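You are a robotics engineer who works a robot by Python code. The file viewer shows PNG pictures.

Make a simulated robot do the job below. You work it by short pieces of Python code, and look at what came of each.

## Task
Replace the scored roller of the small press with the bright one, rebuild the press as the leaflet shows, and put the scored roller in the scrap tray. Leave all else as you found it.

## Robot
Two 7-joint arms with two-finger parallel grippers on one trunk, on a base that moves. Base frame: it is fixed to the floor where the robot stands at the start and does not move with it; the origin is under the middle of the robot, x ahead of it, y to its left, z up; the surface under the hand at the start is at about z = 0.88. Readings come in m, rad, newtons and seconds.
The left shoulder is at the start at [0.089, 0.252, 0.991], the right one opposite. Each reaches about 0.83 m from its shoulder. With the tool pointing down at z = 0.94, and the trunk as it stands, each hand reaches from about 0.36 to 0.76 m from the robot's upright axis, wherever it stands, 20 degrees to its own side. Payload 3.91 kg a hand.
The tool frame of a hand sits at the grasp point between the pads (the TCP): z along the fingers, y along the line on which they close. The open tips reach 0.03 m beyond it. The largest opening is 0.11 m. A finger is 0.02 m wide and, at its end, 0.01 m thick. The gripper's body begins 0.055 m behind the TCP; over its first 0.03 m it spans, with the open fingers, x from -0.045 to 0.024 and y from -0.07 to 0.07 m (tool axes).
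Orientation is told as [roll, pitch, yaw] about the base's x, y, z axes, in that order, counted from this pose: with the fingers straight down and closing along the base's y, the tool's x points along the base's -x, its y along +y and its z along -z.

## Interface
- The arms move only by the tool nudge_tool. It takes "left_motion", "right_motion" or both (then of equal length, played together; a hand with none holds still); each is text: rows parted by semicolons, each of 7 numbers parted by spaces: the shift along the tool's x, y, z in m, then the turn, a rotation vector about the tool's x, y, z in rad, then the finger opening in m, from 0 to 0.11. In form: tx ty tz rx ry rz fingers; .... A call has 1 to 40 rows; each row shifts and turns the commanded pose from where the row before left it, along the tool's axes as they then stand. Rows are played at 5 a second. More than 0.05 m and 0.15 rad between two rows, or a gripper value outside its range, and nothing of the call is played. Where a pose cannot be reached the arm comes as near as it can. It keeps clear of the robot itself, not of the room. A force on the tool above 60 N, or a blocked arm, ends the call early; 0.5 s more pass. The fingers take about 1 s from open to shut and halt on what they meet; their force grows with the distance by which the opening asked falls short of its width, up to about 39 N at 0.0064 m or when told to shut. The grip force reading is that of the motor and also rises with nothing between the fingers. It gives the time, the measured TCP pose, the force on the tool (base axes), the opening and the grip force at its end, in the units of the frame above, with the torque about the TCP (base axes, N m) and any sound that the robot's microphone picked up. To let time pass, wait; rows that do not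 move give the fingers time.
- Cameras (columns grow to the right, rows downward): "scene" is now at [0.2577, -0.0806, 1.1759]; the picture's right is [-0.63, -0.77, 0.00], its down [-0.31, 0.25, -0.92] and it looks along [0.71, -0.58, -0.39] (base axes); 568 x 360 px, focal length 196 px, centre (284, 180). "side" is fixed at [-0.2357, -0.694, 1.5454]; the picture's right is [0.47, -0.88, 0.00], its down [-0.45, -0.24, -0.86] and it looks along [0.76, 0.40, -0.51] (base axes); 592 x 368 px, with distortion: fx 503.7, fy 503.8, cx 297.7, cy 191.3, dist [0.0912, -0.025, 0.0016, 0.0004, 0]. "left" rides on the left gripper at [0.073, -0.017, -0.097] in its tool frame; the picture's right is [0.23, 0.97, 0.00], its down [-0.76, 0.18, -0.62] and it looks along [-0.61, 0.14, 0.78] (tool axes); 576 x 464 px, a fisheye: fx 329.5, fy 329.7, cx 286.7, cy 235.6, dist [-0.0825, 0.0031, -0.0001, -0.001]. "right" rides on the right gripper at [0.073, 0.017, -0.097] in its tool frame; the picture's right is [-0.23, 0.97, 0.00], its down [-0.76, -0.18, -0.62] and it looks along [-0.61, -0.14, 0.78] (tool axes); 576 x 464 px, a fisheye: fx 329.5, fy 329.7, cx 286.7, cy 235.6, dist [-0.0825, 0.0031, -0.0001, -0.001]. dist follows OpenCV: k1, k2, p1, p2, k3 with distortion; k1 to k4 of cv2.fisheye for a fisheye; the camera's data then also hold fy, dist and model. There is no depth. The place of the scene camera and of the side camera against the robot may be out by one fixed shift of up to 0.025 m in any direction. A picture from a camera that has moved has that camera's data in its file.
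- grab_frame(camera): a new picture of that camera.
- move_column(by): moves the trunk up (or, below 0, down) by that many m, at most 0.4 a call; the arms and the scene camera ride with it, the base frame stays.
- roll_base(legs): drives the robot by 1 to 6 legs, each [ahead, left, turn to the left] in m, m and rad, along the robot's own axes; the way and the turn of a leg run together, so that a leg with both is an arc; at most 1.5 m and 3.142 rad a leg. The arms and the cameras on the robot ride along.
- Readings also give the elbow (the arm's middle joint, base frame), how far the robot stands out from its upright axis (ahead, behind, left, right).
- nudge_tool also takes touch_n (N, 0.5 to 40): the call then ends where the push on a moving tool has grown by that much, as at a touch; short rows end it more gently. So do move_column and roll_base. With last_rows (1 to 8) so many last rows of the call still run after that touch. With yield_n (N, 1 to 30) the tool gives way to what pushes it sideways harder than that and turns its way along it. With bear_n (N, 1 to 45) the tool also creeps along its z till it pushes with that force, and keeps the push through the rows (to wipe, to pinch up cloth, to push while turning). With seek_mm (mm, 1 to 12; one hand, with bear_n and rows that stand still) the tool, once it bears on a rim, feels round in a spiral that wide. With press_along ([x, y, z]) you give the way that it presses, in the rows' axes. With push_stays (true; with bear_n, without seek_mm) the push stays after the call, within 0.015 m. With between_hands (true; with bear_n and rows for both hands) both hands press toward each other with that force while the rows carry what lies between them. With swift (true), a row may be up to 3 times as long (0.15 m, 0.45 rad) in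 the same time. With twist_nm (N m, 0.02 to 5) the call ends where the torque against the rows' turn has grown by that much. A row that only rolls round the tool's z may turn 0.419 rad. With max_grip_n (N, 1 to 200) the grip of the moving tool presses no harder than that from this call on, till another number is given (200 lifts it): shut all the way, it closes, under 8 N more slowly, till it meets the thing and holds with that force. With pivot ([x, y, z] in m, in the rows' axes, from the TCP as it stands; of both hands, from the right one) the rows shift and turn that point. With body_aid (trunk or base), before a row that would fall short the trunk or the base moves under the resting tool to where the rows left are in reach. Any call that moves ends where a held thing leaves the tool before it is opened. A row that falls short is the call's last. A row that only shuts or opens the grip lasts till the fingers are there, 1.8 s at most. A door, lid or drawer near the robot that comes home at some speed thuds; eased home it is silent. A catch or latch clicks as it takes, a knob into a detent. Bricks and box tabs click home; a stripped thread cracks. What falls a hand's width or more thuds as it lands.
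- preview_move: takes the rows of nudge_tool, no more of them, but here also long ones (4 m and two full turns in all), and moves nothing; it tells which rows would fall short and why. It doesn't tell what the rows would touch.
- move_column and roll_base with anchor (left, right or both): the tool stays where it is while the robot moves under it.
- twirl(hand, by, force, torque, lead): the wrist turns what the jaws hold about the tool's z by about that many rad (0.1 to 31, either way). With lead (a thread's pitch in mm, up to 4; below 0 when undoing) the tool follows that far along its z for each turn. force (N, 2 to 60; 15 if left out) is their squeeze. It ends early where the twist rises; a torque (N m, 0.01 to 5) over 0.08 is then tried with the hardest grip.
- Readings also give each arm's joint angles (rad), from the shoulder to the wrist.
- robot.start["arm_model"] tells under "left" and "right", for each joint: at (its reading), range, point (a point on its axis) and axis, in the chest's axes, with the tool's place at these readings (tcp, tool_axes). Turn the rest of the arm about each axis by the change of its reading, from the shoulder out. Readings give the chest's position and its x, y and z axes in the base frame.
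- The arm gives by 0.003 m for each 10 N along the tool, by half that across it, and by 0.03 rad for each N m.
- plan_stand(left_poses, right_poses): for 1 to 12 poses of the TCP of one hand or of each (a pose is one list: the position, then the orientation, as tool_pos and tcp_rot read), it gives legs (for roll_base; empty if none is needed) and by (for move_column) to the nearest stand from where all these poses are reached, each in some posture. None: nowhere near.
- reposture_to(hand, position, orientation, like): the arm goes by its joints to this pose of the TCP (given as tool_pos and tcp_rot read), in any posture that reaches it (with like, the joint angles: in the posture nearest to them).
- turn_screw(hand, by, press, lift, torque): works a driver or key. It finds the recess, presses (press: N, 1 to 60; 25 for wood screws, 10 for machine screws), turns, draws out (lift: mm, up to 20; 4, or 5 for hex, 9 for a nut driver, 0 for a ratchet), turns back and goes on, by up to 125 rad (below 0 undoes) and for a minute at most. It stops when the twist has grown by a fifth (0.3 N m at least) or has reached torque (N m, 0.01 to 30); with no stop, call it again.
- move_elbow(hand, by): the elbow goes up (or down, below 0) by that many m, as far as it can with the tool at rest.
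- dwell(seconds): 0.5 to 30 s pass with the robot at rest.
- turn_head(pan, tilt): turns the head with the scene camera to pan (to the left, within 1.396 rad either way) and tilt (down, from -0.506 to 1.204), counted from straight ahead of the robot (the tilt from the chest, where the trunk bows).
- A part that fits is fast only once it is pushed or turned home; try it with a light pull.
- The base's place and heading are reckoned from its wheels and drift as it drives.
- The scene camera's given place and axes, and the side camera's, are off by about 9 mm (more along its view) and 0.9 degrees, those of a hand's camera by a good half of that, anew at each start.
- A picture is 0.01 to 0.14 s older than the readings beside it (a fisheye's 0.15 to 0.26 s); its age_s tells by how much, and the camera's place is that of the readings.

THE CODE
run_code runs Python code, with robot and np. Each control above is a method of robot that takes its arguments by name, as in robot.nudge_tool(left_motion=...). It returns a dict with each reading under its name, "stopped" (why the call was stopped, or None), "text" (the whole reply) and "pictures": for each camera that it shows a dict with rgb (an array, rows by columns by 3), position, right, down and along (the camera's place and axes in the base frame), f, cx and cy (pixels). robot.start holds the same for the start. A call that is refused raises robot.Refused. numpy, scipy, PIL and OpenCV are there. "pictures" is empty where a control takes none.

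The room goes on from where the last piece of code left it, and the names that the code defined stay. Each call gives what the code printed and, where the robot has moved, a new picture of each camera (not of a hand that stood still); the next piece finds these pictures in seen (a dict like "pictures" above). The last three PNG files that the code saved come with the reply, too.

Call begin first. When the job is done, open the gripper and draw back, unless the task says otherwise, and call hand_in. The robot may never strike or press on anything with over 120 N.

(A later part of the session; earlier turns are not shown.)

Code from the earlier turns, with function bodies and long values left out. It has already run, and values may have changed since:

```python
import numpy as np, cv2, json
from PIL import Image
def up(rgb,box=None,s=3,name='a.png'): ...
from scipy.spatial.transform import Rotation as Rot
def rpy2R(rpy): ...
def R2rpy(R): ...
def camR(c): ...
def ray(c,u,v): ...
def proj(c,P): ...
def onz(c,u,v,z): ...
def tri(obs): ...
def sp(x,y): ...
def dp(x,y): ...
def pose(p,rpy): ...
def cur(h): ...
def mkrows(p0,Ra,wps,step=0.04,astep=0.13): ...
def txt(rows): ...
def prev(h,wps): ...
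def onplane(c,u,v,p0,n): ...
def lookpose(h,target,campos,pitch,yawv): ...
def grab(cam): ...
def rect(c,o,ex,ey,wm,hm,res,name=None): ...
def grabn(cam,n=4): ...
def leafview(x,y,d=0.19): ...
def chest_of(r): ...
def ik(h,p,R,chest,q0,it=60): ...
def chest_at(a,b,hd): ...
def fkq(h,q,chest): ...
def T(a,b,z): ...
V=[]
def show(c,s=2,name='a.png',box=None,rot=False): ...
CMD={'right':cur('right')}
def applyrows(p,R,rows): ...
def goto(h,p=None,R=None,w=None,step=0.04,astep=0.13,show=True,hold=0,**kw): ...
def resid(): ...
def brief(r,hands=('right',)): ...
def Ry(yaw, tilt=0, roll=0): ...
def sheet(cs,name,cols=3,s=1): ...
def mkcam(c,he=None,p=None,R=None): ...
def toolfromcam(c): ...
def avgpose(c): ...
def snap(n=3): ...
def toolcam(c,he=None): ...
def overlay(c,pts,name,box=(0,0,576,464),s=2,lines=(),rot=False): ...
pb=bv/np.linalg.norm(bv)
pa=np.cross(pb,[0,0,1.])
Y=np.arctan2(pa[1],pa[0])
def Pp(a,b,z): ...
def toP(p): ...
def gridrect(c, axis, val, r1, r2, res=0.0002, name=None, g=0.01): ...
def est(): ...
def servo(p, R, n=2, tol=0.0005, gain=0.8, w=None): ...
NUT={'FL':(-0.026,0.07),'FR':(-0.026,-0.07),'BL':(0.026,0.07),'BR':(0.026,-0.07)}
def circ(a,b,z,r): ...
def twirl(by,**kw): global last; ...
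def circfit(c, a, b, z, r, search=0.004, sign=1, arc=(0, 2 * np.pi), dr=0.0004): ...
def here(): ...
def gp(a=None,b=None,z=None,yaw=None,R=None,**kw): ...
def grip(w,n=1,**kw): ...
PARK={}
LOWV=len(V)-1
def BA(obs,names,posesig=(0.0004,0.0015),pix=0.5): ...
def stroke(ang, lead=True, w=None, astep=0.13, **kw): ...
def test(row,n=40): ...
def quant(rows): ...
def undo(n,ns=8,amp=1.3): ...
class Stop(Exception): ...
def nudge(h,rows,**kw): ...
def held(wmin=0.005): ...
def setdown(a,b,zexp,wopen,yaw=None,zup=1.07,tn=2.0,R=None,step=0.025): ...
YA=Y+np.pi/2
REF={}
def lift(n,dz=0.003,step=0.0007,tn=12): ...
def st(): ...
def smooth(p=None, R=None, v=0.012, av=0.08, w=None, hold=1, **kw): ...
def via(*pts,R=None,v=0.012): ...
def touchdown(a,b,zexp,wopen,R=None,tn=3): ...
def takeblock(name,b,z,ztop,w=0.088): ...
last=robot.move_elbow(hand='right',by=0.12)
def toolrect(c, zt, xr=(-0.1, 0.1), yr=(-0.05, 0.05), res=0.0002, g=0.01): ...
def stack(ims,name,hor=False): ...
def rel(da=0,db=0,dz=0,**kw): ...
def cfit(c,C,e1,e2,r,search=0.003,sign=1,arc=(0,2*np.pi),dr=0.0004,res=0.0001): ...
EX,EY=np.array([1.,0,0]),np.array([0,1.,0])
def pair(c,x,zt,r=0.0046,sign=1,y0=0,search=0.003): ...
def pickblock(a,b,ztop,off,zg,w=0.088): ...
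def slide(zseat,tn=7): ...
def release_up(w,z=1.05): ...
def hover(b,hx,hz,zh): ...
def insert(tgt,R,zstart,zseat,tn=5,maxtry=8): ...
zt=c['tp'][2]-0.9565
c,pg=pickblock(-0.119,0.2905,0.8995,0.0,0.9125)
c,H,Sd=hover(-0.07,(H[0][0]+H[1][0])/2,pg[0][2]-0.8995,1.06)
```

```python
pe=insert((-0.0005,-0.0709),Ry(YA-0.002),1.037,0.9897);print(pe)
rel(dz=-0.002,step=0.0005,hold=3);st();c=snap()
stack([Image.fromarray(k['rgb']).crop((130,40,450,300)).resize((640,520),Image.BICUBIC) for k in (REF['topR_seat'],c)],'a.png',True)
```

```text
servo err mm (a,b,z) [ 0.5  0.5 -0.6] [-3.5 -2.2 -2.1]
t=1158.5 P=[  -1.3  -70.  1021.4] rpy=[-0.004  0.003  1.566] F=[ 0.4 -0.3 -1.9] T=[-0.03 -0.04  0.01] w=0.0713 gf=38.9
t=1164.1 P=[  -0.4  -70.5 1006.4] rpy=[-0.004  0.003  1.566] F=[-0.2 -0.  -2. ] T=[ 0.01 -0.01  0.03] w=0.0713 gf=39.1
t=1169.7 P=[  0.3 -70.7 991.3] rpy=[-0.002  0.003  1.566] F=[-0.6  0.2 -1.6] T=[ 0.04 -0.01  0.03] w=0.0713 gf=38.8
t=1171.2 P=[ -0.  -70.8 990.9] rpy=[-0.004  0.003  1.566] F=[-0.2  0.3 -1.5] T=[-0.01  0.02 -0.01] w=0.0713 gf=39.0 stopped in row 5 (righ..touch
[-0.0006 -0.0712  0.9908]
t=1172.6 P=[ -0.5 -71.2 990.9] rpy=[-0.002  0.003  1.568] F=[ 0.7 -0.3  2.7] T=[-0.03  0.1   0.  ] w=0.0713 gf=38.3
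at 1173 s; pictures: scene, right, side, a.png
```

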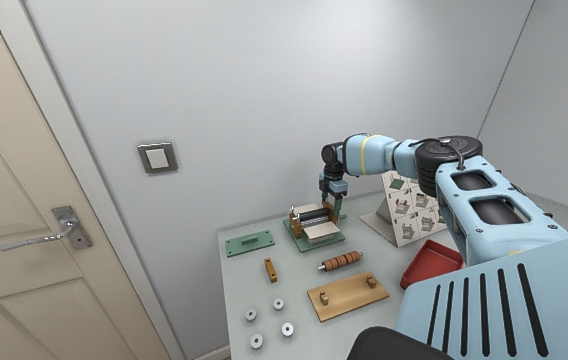

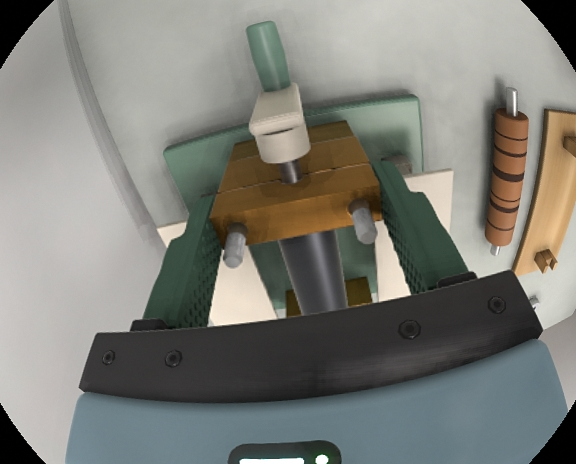

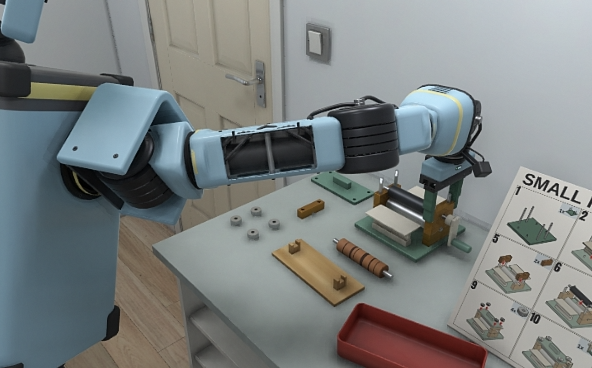

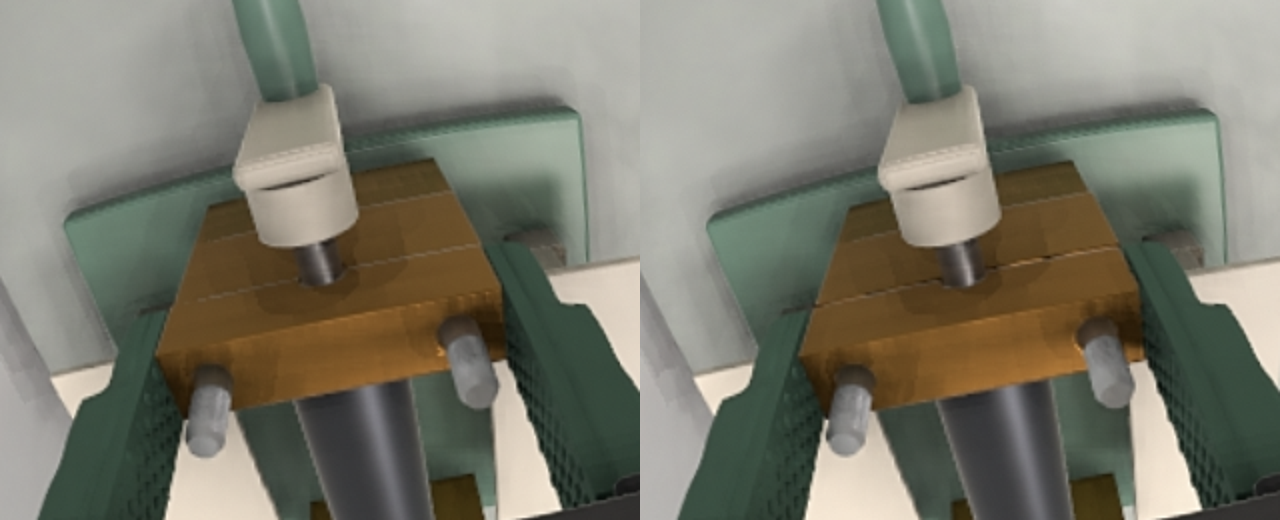

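```python
grip(0.084);c=snap();Image.fromarray(c['rgb']).crop((130,40,450,300)).resize((960,780),Image.BICUBIC).save('b.png')
release_up(0.084,1.06)
c,pg=pickblock(-0.121,0.1995,0.8995,0.0,0.9125)
H=pair(c,0.0,pg[0][2]-0.8995)
via((-0.12,0.19,0.96),(-0.09,0.15,1.03),(-0.04,0.10,1.06),(0,0.07,1.06),R=Ry(YA))
c,H,Sd=hover(0.07,(H[0][0]+H[1][0])/2,pg[0][2]-0.8995,1.06)
```

```text
block at [-0.1201  0.1994  0.8995] -0.007919352262502361 0.051572632399632674
servo err mm (a,b,z) [-0.1 -0.  -0.2] [ 1.8  4.  -5.6]
t=1192.4 P=[-120.3  199.6  912.4] rpy=[0.004 0.    1.557] F=[-0.3  0.3  0.1] T=[0.03 0.01 0.01] w=0.0715 gf=39.4
pair mid [-0.16 -0.18 12.98] sp 51.64 -> by scale [-0.7  -0.27 13.75] yaw -0.0052 q [5.  4.9]
servo err mm (a,b,z) [ 0.5 -0.2  0.3] [-4.  -2.8 -4.9]
pair mid [-0.16 -0.15 12.98] sp 51.66 -> by scale [-0.68 -0.23 13.71] yaw -0.0056 q [5.8 5.5]
pair mid [-1.18  0.6  62.26] sp 51.6 -> by scale [-1.79  0.5  63.5 ] yaw 0.0034 q [3.1 4.1]
diff [-1.063  0.739] pe [0.0005 0.0694 1.0603]
at 1206 s; pictures: scene, right, side, b.png, a.png
```

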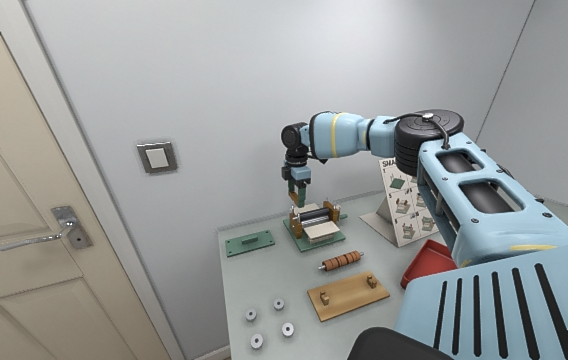

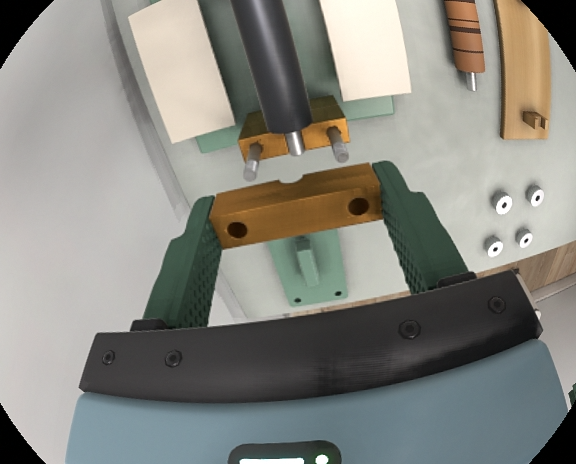

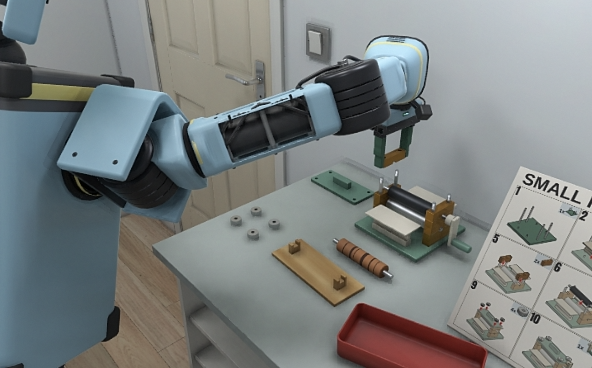

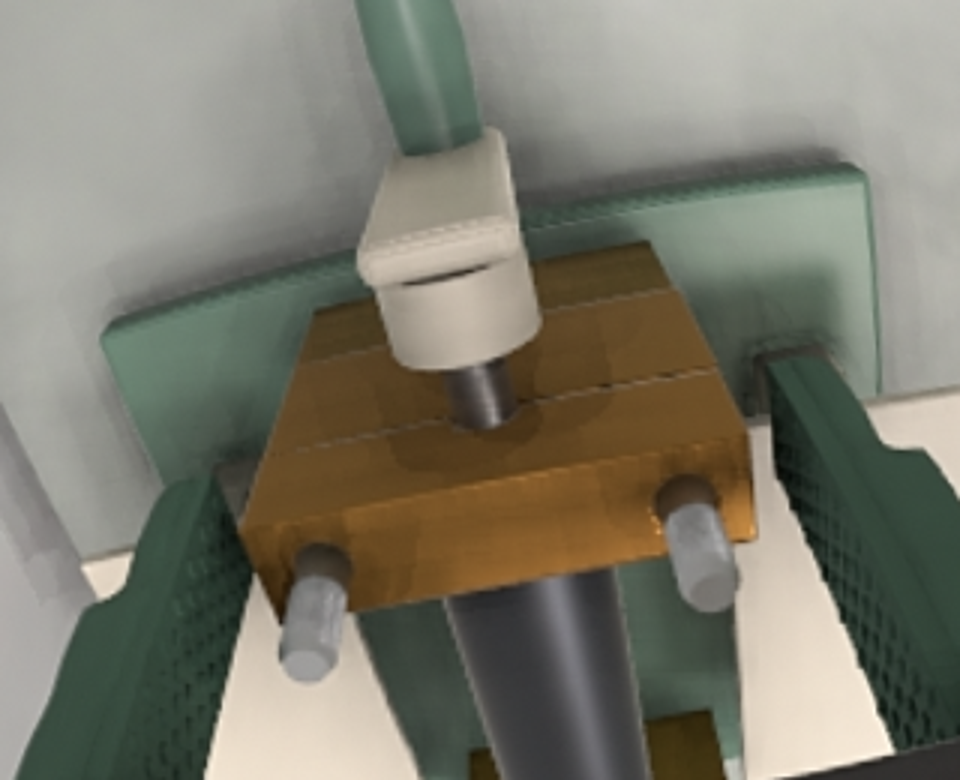

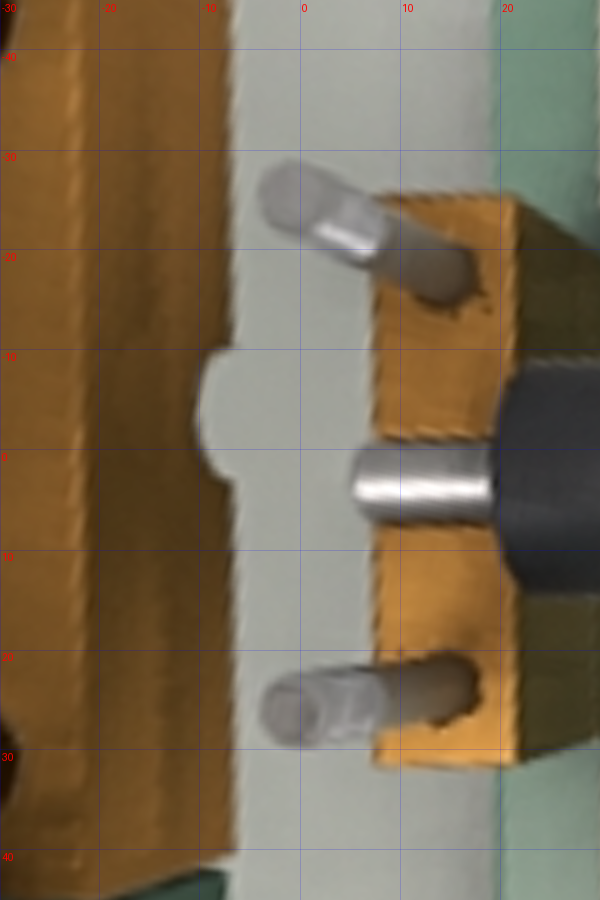

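```python
pe=insert((-0.0003,0.0701),Ry(YA-0.005),1.037,0.9897);print(pe)
rel(dz=-0.002,step=0.0005,hold=3);st();c=snap()
stack([Image.fromarray(k['rgb']).crop((130,40,450,300)).resize((640,520),Image.BICUBIC) for k in (REF['topL_seat'],c)],'a.png',True)
```

```text
servo err mm (a,b,z) [-0.7  0.9  0.2] [ 8.7 -1.   0.6]
t=1212.0 P=[   0.3   71.2 1030.1] rpy=[ 0.004 -0.009  1.566] F=[1.3 1.1 0.3] T=[ 0.02  0.06 -0.04] w=0.0715 gf=38.6 stopped in row 17 (rig..touch
  shift [ 0.2 -1.4]
t=1219.2 P=[  -0.5   68.3 1013.6] rpy=[ 0.004 -0.009  1.566] F=[-0.7  0.3 -2.3] T=[-0.04  0.02 -0.05] w=0.0715 gf=39.2
t=1224.8 P=[ -0.5  69.9 999.4] rpy=[ 0.002 -0.009  1.566] F=[-0.2 -1.  -1.4] T=[ 0.02 -0.01  0.  ] w=0.0715 gf=38.8
t=1229.7 P=[  0.3  70.8 989.6] rpy=[ 0.002 -0.009  1.566] F=[ 0.2 -0.2 -1.9] T=[ 0.01  0.01 -0.01] w=0.0715 gf=38.6 stopped in row 22 (rig..touch
[-0.0004  0.0704  0.9898]
t=1231.2 P=[  0.5  71.  989.3] rpy=[ 0.003 -0.003  1.568] F=[-0.5 -3.3  4.2] T=[-0.17  0.11  0.06] w=0.0715 gf=38.8
at 1231 s; pictures: scene, right, side, a.png
```

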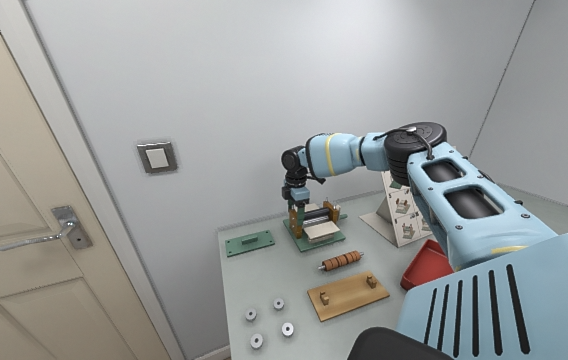

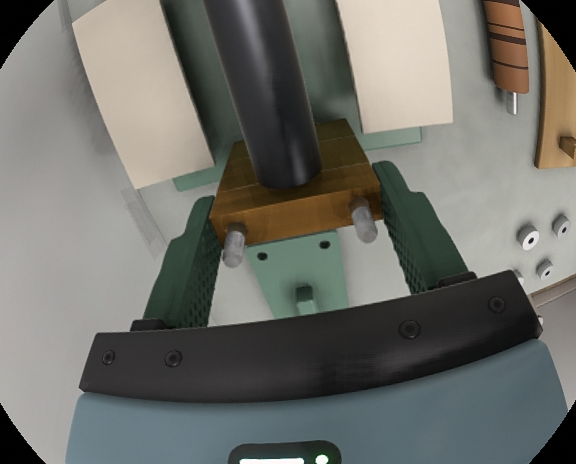

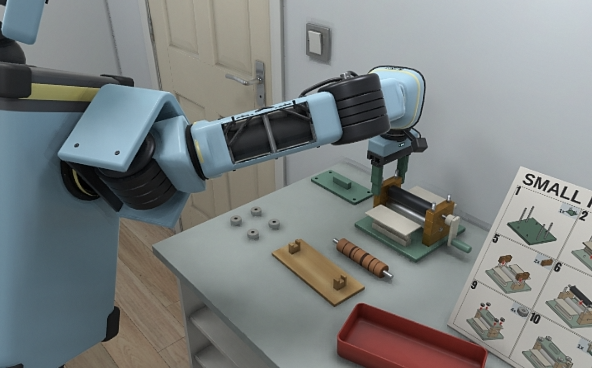

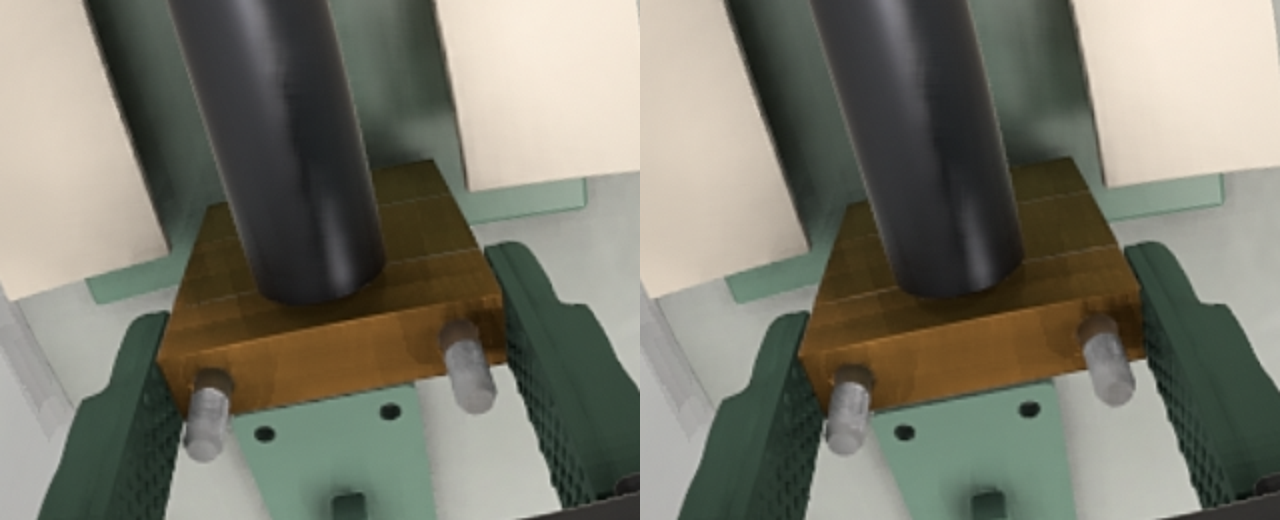

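```python
release_up(0.084,1.06)
smooth(Pp(0.019,0.234,1.04),Ry(YA),v=0.025,w=0.035);smooth(Pp(0.019,0.234,0.965),v=0.015,hold=2);c=snap()
hs=[cfit(c,Pp(0.019+sa*0.026,0.234-0.07,0.888),pa,pb,0.0046) for sa in(1,-1)];print([(toP(h),q) for h,q in hs])
h1,h2=toP(hs[0][0]),toP(hs[1][0]);m=(h1+h2)/2;dy=np.arctan2((h1-h2)[1],(h1-h2)[0]);print(m,dy)
pp=Pp(m[0]-0.07*np.sin(dy),m[1]+0.07*np.cos(dy),0.9215);Rp=Ry(YA+dy)
smooth(pp+[0,0,0.002],Rp,v=0.005,touch_n=3)
if last['stopped']:st();raise Stop('touch')
servo(pp,Rp,n=2);grip(0.0,max_grip_n=200);st();pg=est()
smooth(CMD['right'][0]+[0,0,0.02],v=0.004);held();st();c=snap()
print(toP(REF['plate_seat']['tp']),R2rpy(REF['plate_seat']['tR'])-[0,0,YA])
pair(REF['plate_up'],0.07,0.0335,sign=0);Hp=pair(c,0.07,pg[0][2]-0.888,sign=0)
stack([toolrect(k,0.0335,(-0.09,0.09),(-0.045,0.045),0.00018) for k in (REF['plate_up'],c)],'a.png')
```

```text
[(array([0.0468, 0.1661, 0.888 ]), np.float32(6.6101065)), (array([-0.0047,  0.1661,  0.888 ]), np.float32(7.177084))]
[0.0211 0.1661 0.888 ] 0.0013574351787318162
servo err mm (a,b,z) [-0.5 -1.3  1.1] [-1.4 -3.9  3.3]
t=1247.9 P=[ 20.2 235.  923.5] rpy=[-0.003 -0.002  1.575] F=[ 0.3 -0.1  0.2] T=[ 0.03  0.08 -0.02] w=0.0153 gf=38.7
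t=1250.0 P=[ 21.4 236.3 941.3] rpy=[-0.005 -0.002  1.575] F=[ 0.4 -0.1 -2.5] T=[ 0.02 -0.02  0.  ] w=0.0153 gf=39.3
[-0.0002  0.0002  1.0176] [ 0.0007  0.0015 -0.0019]
pair mid [68.87 -0.47 33.5 ] sp 52.12 -> by scale [68.89 -0.44 33.21] yaw -0.0021 q [8.  8.4]
pair mid [69.76 -0.08 34.76] sp 51.67 -> by scale [69.71 -0.17 35.61] yaw 0.0014 q [7.3 7.8]
at 1250 s; pictures: scene, right, side, a.png
```

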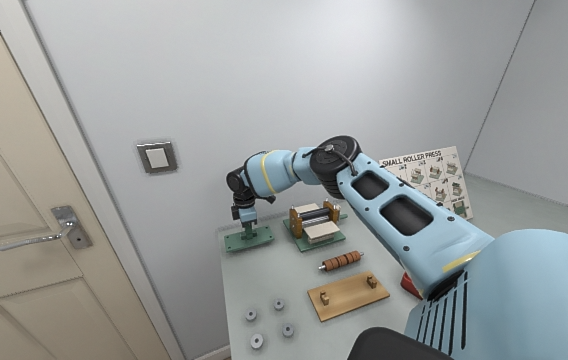

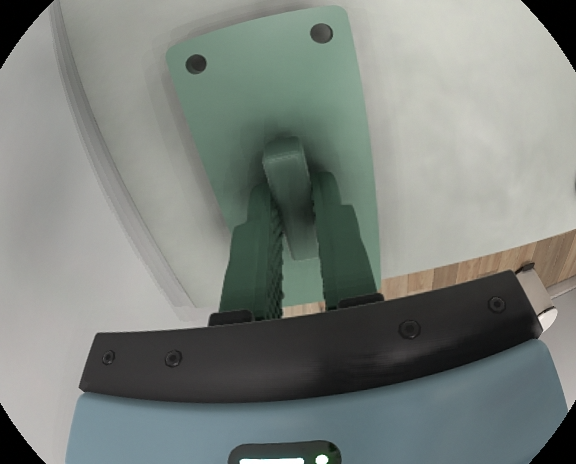

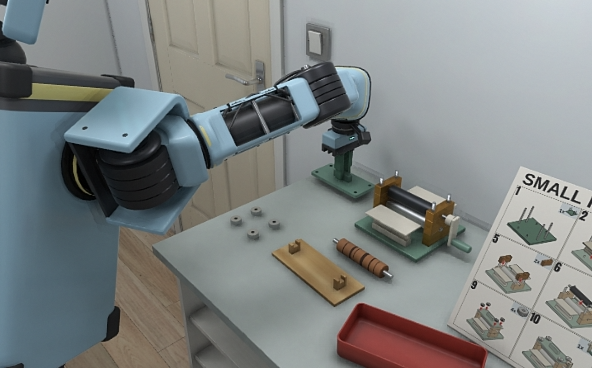

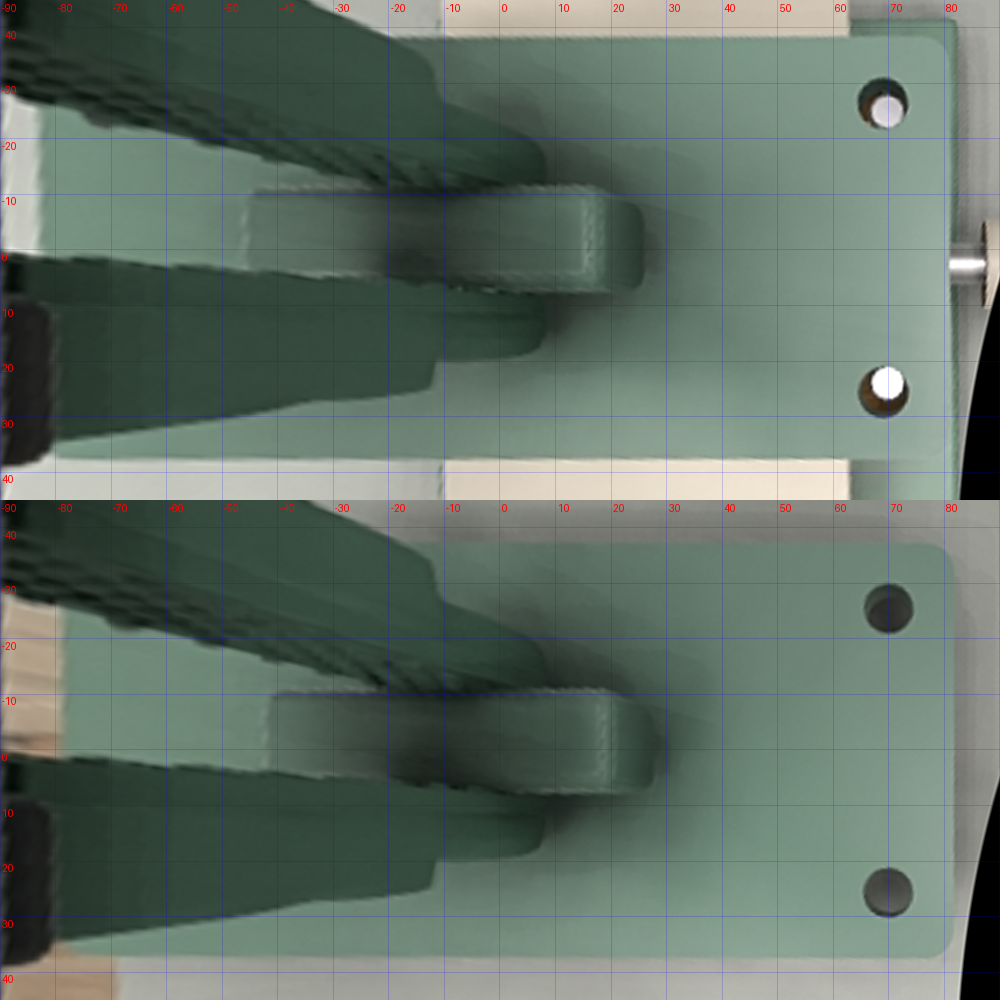

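```python
via((0.01,0.21,1.06),(0,0.001,1.06),R=Ry(YA))
servo(Pp(-0.0002,0.0008,1.046),Ry(YA-0.001),n=2);c=snap()
zt=c['tp'][2]-0.998;print(zt)
Hp=pair(c,0.07,0.0355,sign=0)
stack([toolrect(c,0.0355,(0.05,0.09),(-0.04,0.04),0.00008,g=0.005),toolrect(c,zt,(0.05,0.09),(-0.04,0.04),0.00008,g=0.005)],'a.png',True)
```

```text
servo err mm (a,b,z) [-0.3  0.2  0.3] [5.  3.3 5.7]
0.04829725654457695
pair mid [69.73 -0.18 35.5 ] sp 51.9 -> by scale [69.72 -0.2  35.76] yaw 0.0008 q [7.8 8.1]
at 1260 s; pictures: scene, right, side, a.png
```

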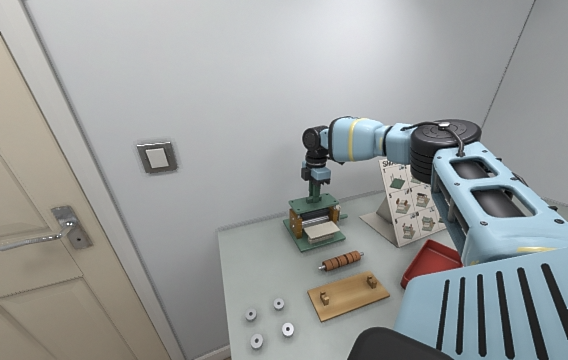

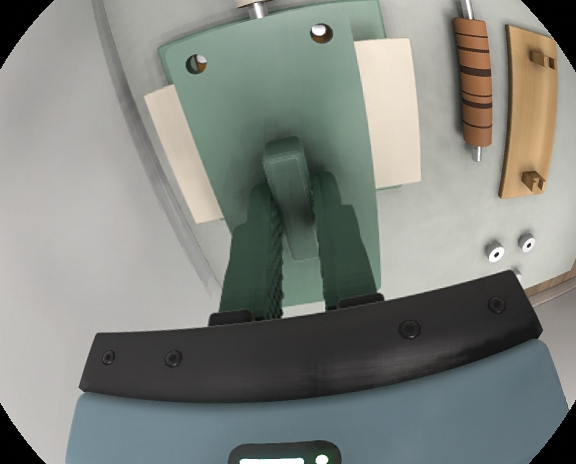

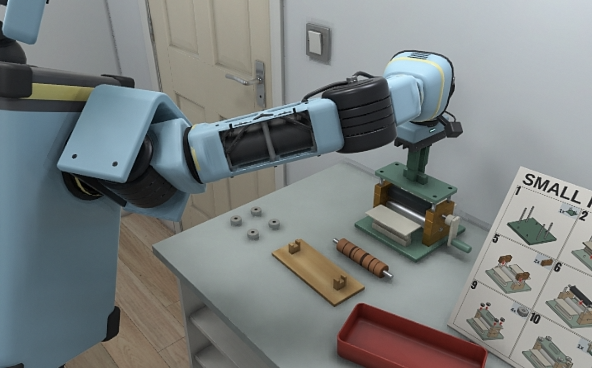

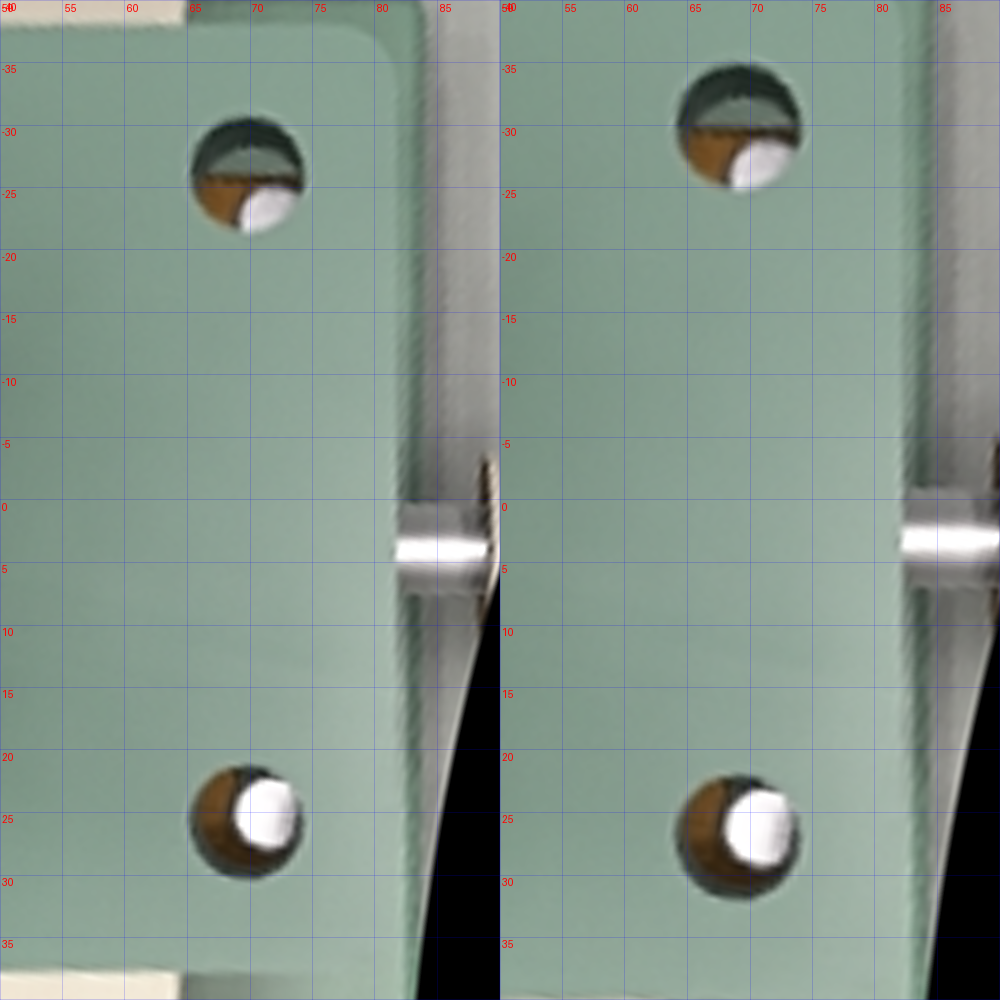

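```python
rel(0,-0.0012,hold=2);goto('right',R=Rot.from_rotvec([0,0,-0.004]).as_matrix()@CMD['right'][1],hold=2,show=False)
rel(dz=-0.012,step=0.0005,touch_n=4,hold=2);st();c=snap();print(toP(c['tp']))
zt=c['tp'][2]-0.998
stack([toolrect(c,0.0355,(0.05,0.09),(-0.04,0.04),0.0001,g=0.005),toolrect(c,zt,(0.05,0.09),(-0.04,0.04),0.0001,g=0.005)],'a.png',True)
```

```text
t=1266.5 P=[  -0.1   -0.1 1034.7] rpy=[ 0.004 -0.004  1.568] F=[ 0.  -0.3 -3.3] T=[0.01 0.   0.  ] w=0.0153 gf=38.9
[-0.0005 -0.0007  1.0347]
at 1267 s; pictures: scene, right, side, a.png
```

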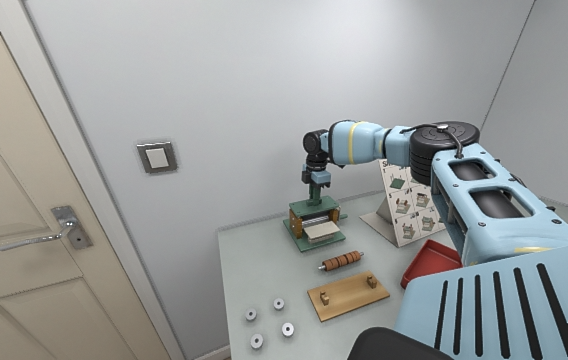

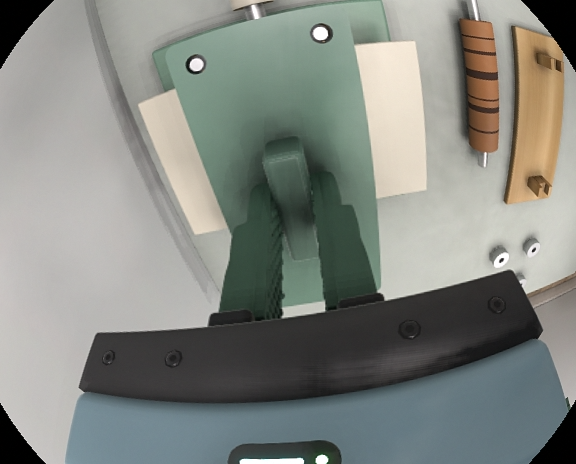

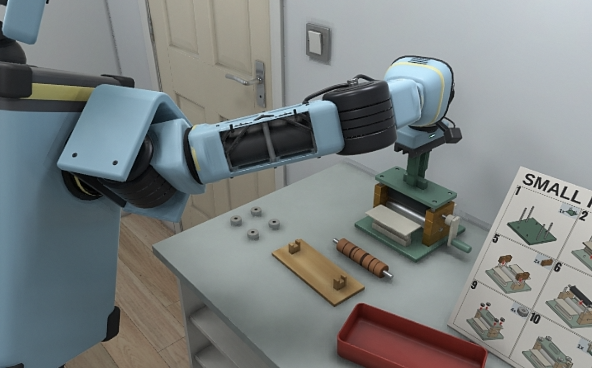

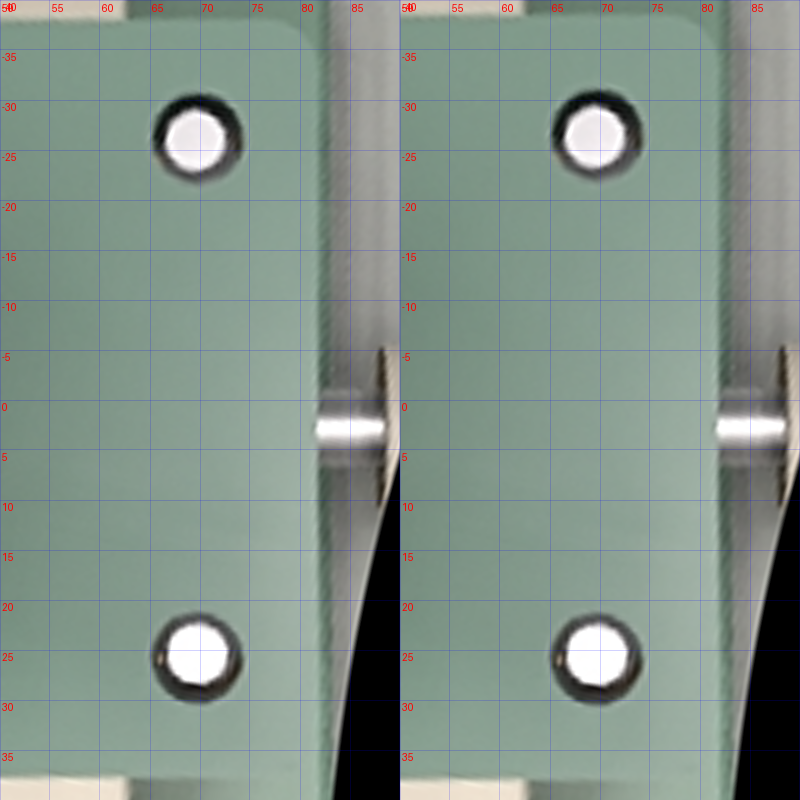

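```python
rel(dz=-0.021,step=0.0006,touch_n=5,hold=2);st();pe=toP(est()[0]);print(pe)
if pe[2]<1.0225:
    rel(dz=-0.002,step=0.0005,hold=3);st()
c=snap()
stack([Image.fromarray(k['rgb']).crop((130,0,450,320)).resize((640,640),Image.BICUBIC) for k in (REF['plate_seat'],c)],'a.png',True)
```

```text
t=1272.5 P=[   0.     0.2 1021.4] rpy=[ 0.002 -0.002  1.568] F=[-0.8  0.1 -1.8] T=[-0.08 -0.04  0.04] w=0.0153 gf=38.6 stopped in row 27 (rig..touch
[0.0003 0.0002 1.021 ]
t=1274.0 P=[  -0.6    0.3 1021.2] rpy=[-0.001 -0.001  1.568] F=[ 1.  -1.   2.5] T=[-0.11 -0.11  0.03] w=0.0153 gf=39.1
at 1274 s; pictures: scene, right, side, a.png
```

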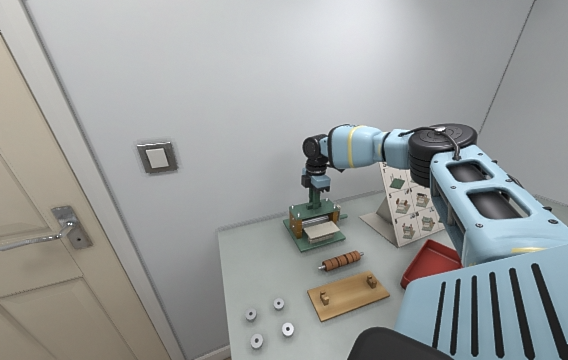

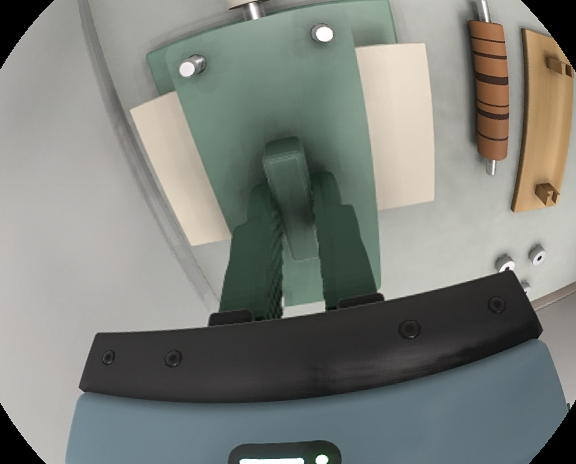

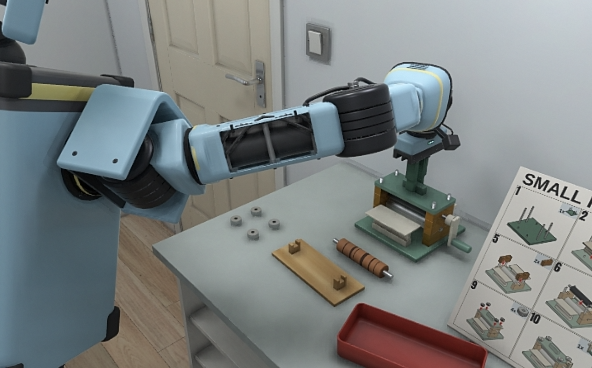

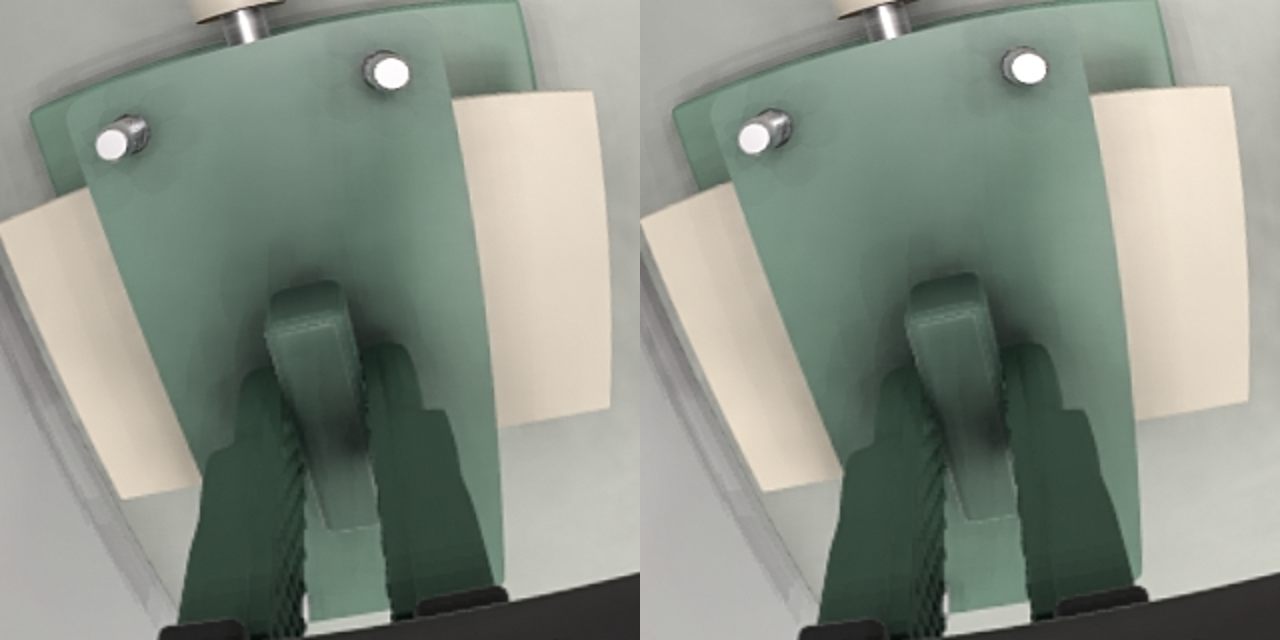

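```python
release_up(0.035,1.07)
def lowview():
    smooth(Pp(-0.12,0.0,1.07),Ry(Y),v=0.025,av=0.12,w=0.11)
    Rv=Ry(Y,0.9);p=Pp(-0.0817,-0.0227,0.9976)
    smooth(p+[0,0,0.05],Rv,v=0.02,av=0.12);smooth(p,Rv,v=0.012,hold=2);print('elbow',toP(last['right_elbow']))
    c=snap(5)
    smooth(p+[0,0,0.06]-0.02*pa,Rv,v=0.02);smooth(Pp(-0.10,0.0,1.08),Ry(Y),v=0.02,av=0.12)
    return c
c=lowview()
stack([gridrect(k,'a',-0.0365,(-0.14,0.1),(0.91,1.01),res=0.0002) for k in (mkcam(V[LOWV]),c)],'a.png')
```

```text
elbow [-0.4841 -0.1682  1.0145]
at 1293 s; pictures: scene, right, side, a.png
```

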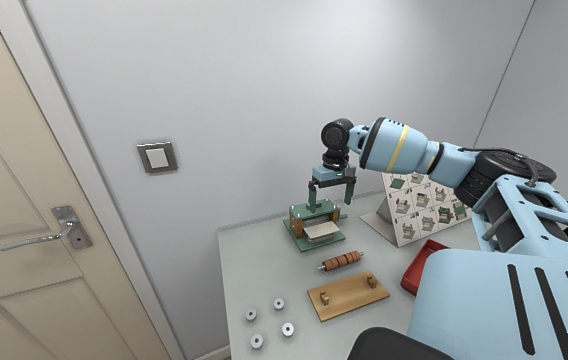

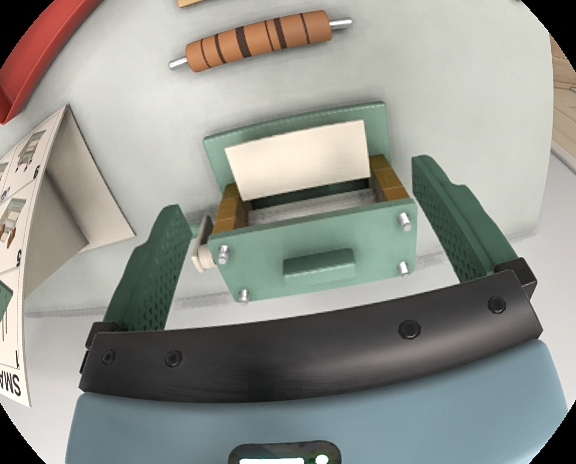

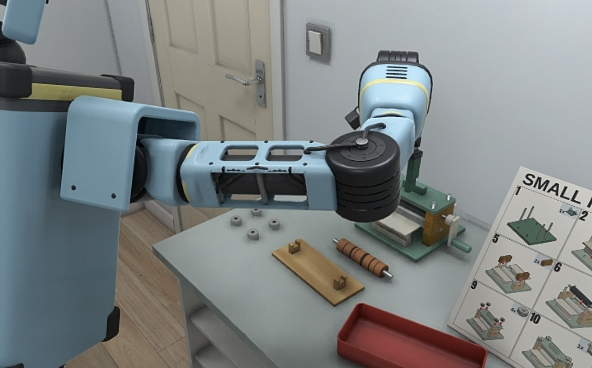

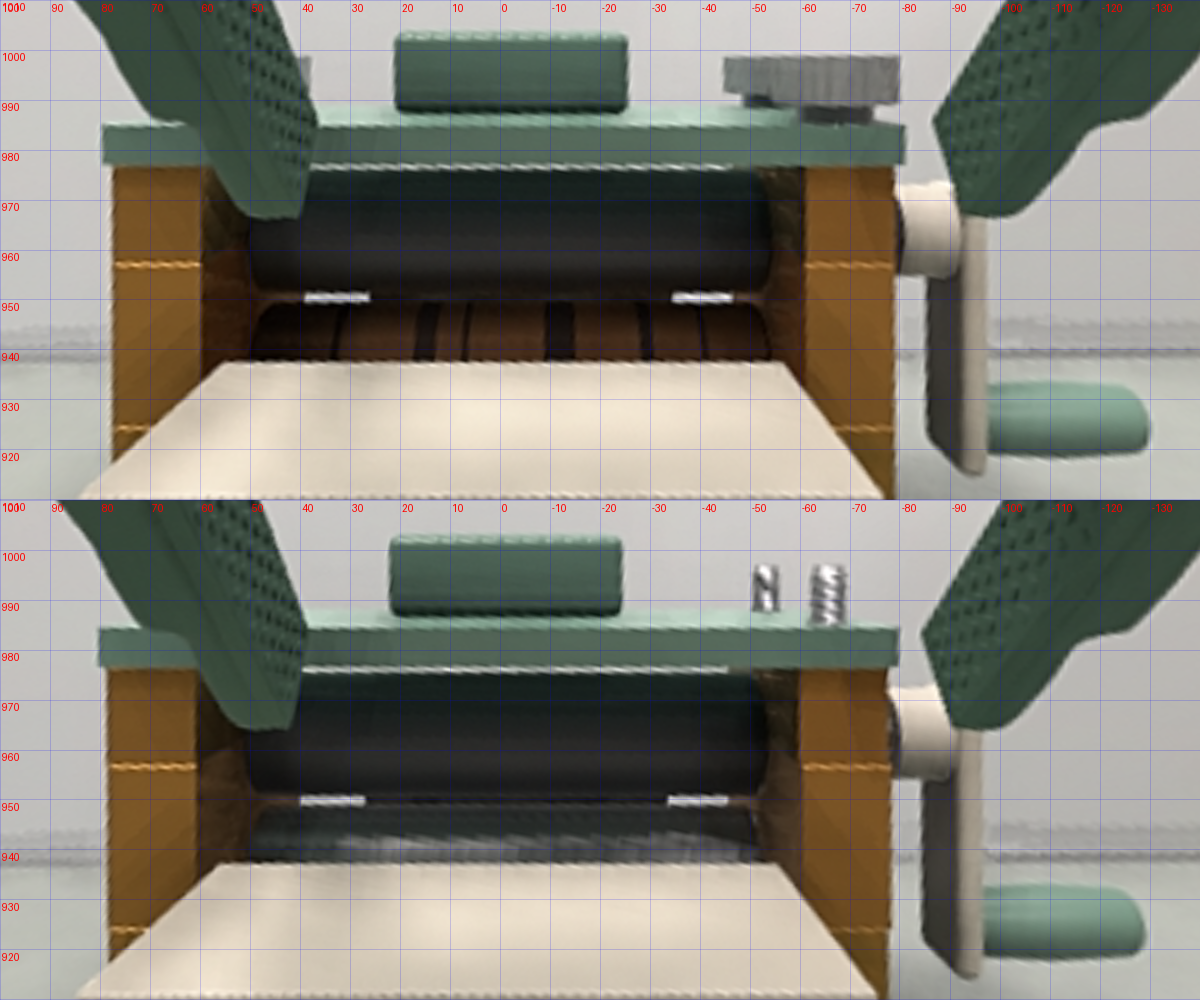

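```python
def picknut(n):
    a,b,_=toP(PARK[n][0])
    smooth(Pp(here()[0],here()[1],1.06),v=0.03,w=0.04);smooth(Pp(a,b,1.04),Ry(Y),v=0.03,av=0.12);smooth(Pp(a,b,0.945),v=0.02,hold=2)
    c=snap();h,q=cfit(c,Pp(a,b,0.894),pa,pb,0.0045,search=0.005);h=toP(h);print('nut at',h,q)
    p=Pp(h[0],h[1],0.9125)
    smooth(p+[0,0,0.002],Ry(Y),v=0.005,touch_n=3)
    if last['stopped']:st();raise Stop('touch')
    servo(p,Ry(Y),n=2);grip(0.0,max_grip_n=200);st();pg=est()
    smooth(CMD['right'][0]+[0,0,0.02],v=0.005);held();c=snap()
    hz=pg[0][2]-0.894;h,q=cfit(toolcam(c),[0,0,hz],EX,EY,0.0045);print('in hand',h*1000,q)
    return h
def hovernut(n,h):
    a,b=NUT[n]
    via((here()[0]+0.05,here()[1]-0.04,0.96),(-0.08,0.13 if b>0 else 0.1,1.055),(a+h[0],b-h[1],1.058),R=Ry(Y))
    servo(Pp(a+h[0],b-h[1],1.058),Ry(Y),n=2);c=snap();tc=toolcam(c)
    h2,q=cfit(tc,h,EX,EY,0.0045);zt=c['tp'][2]-0.9975
    s,q2=cfit(tc,[h[0],h[1],zt],EX,EY,0.0033,sign=0);print('hole',h2*1000,q,'stud',s*1000,q2)
    toolrect(c,zt,(-0.03,0.03),(-0.03,0.03),0.0001).save('a.png')
    pe=toP(c['tp']);d=s-h2
    tv=np.array([pe[0]-d[0],pe[1]+d[1]]);tn_=np.array([a+h2[0],b-h2[1]]);print('by view',tv,'by model',tn_)
    return tv,tn_,h2
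h=picknut('FL');tv,tn_,h=hovernut('FL',h)
```

```text
nut at [-0.2247  0.2796  0.894 ] 7.276298
servo err mm (a,b,z) [0.  0.9 0.1] [-4.   5.1 -5.2]
t=1304.8 P=[-224.7  280.6  912.4] rpy=[-0.005  0.004 -0.004] F=[-0.3  0.1  0.1] T=[ 0.01 -0.01  0.  ] w=0.0244 gf=39.4
in hand [ 0.2815 -0.1322 18.5187] 6.336344
servo err mm (a,b,z) [ 0.9 -0.3 -0.4] [-0.7  3.4  0.8]
hole [ 0.2769 -0.1188 18.5187] 6.0222325 stud [ 1.7216 -0.0609 60.0745] 4.777518
by view [-0.0263  0.0699] by model [-0.0257  0.0701]
at 1318 s; pictures: scene, right, side, a.png
```

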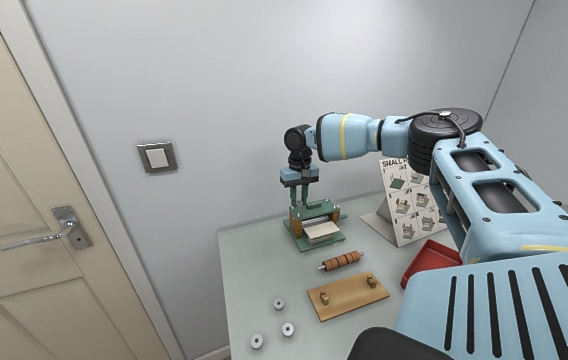

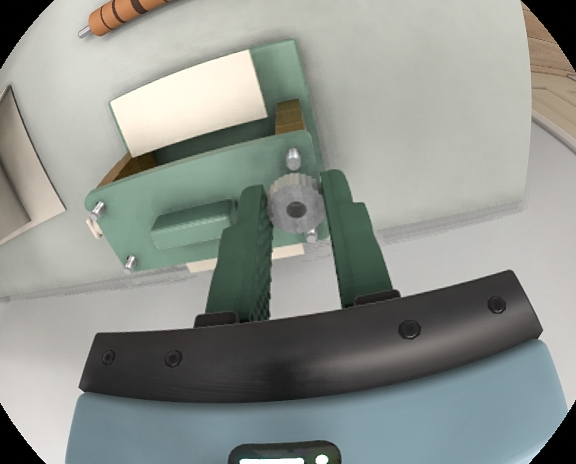

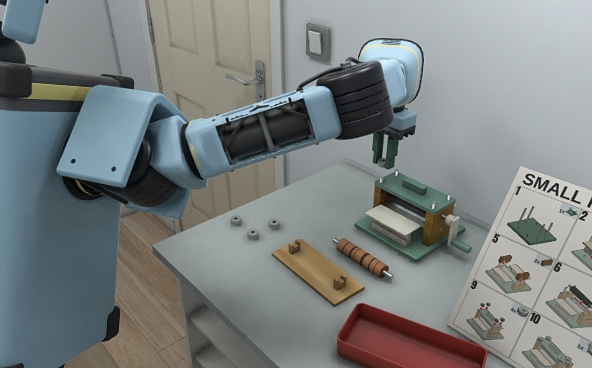

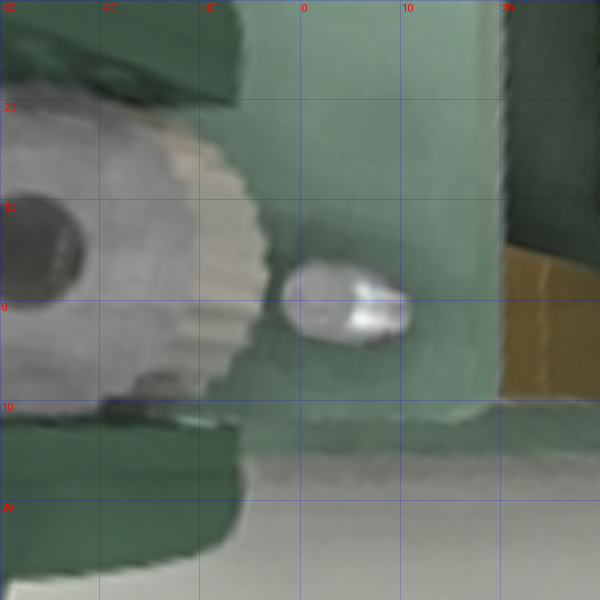

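```python
pe=insert((tv+tn_)/2,Ry(Y),1.036,1.0203,tn=4);print(pe)
c=snap();show(c,3,'a.png',(176,90,426,290))
```

```text
servo err mm (a,b,z) [-0.1 -1.2 -0.3] [ 6.4 -3.   0.1]
t=1322.8 P=[ -26.2   68.2 1031.6] rpy=[ 0.007 -0.001  0.   ] F=[-0.2  0.6  1. ] T=[-0.01 -0.01  0.02] w=0.0244 gf=39.0 stopped in row 12 (rig..touch
  shift [0.8 1.2]
t=1325.8 P=[ -25.1   68.  1030.8] rpy=[ 0.007 -0.001  0.   ] F=[-0.3 -0.1  1. ] T=[-0.01  0.02 -0.03] w=0.0244 gf=39.4 stopped in row 5 (righ..touch
  shift [-0.4  1.4]
t=1328.6 P=[ -25.7   71.3 1032.4] rpy=[ 0.007 -0.001  0.   ] F=[ 0.2 -0.5  0.2] T=[-0.02  0.   -0.02] w=0.0244 gf=39.1 stopped in row 3 (righ..touch
  shift [-1.2 -0.9]
t=1334.2 P=[ -26.6   70.5 1022.4] rpy=[0.004 0.    0.002] F=[-0.8 -1.9  0.1] T=[-0.09  0.07  0.03] w=0.0244 gf=39.0 stopped in row 17 (rig..touch
[-0.0268  0.0703  1.0222]
at 1334 s; pictures: scene, right, side, a.png
```

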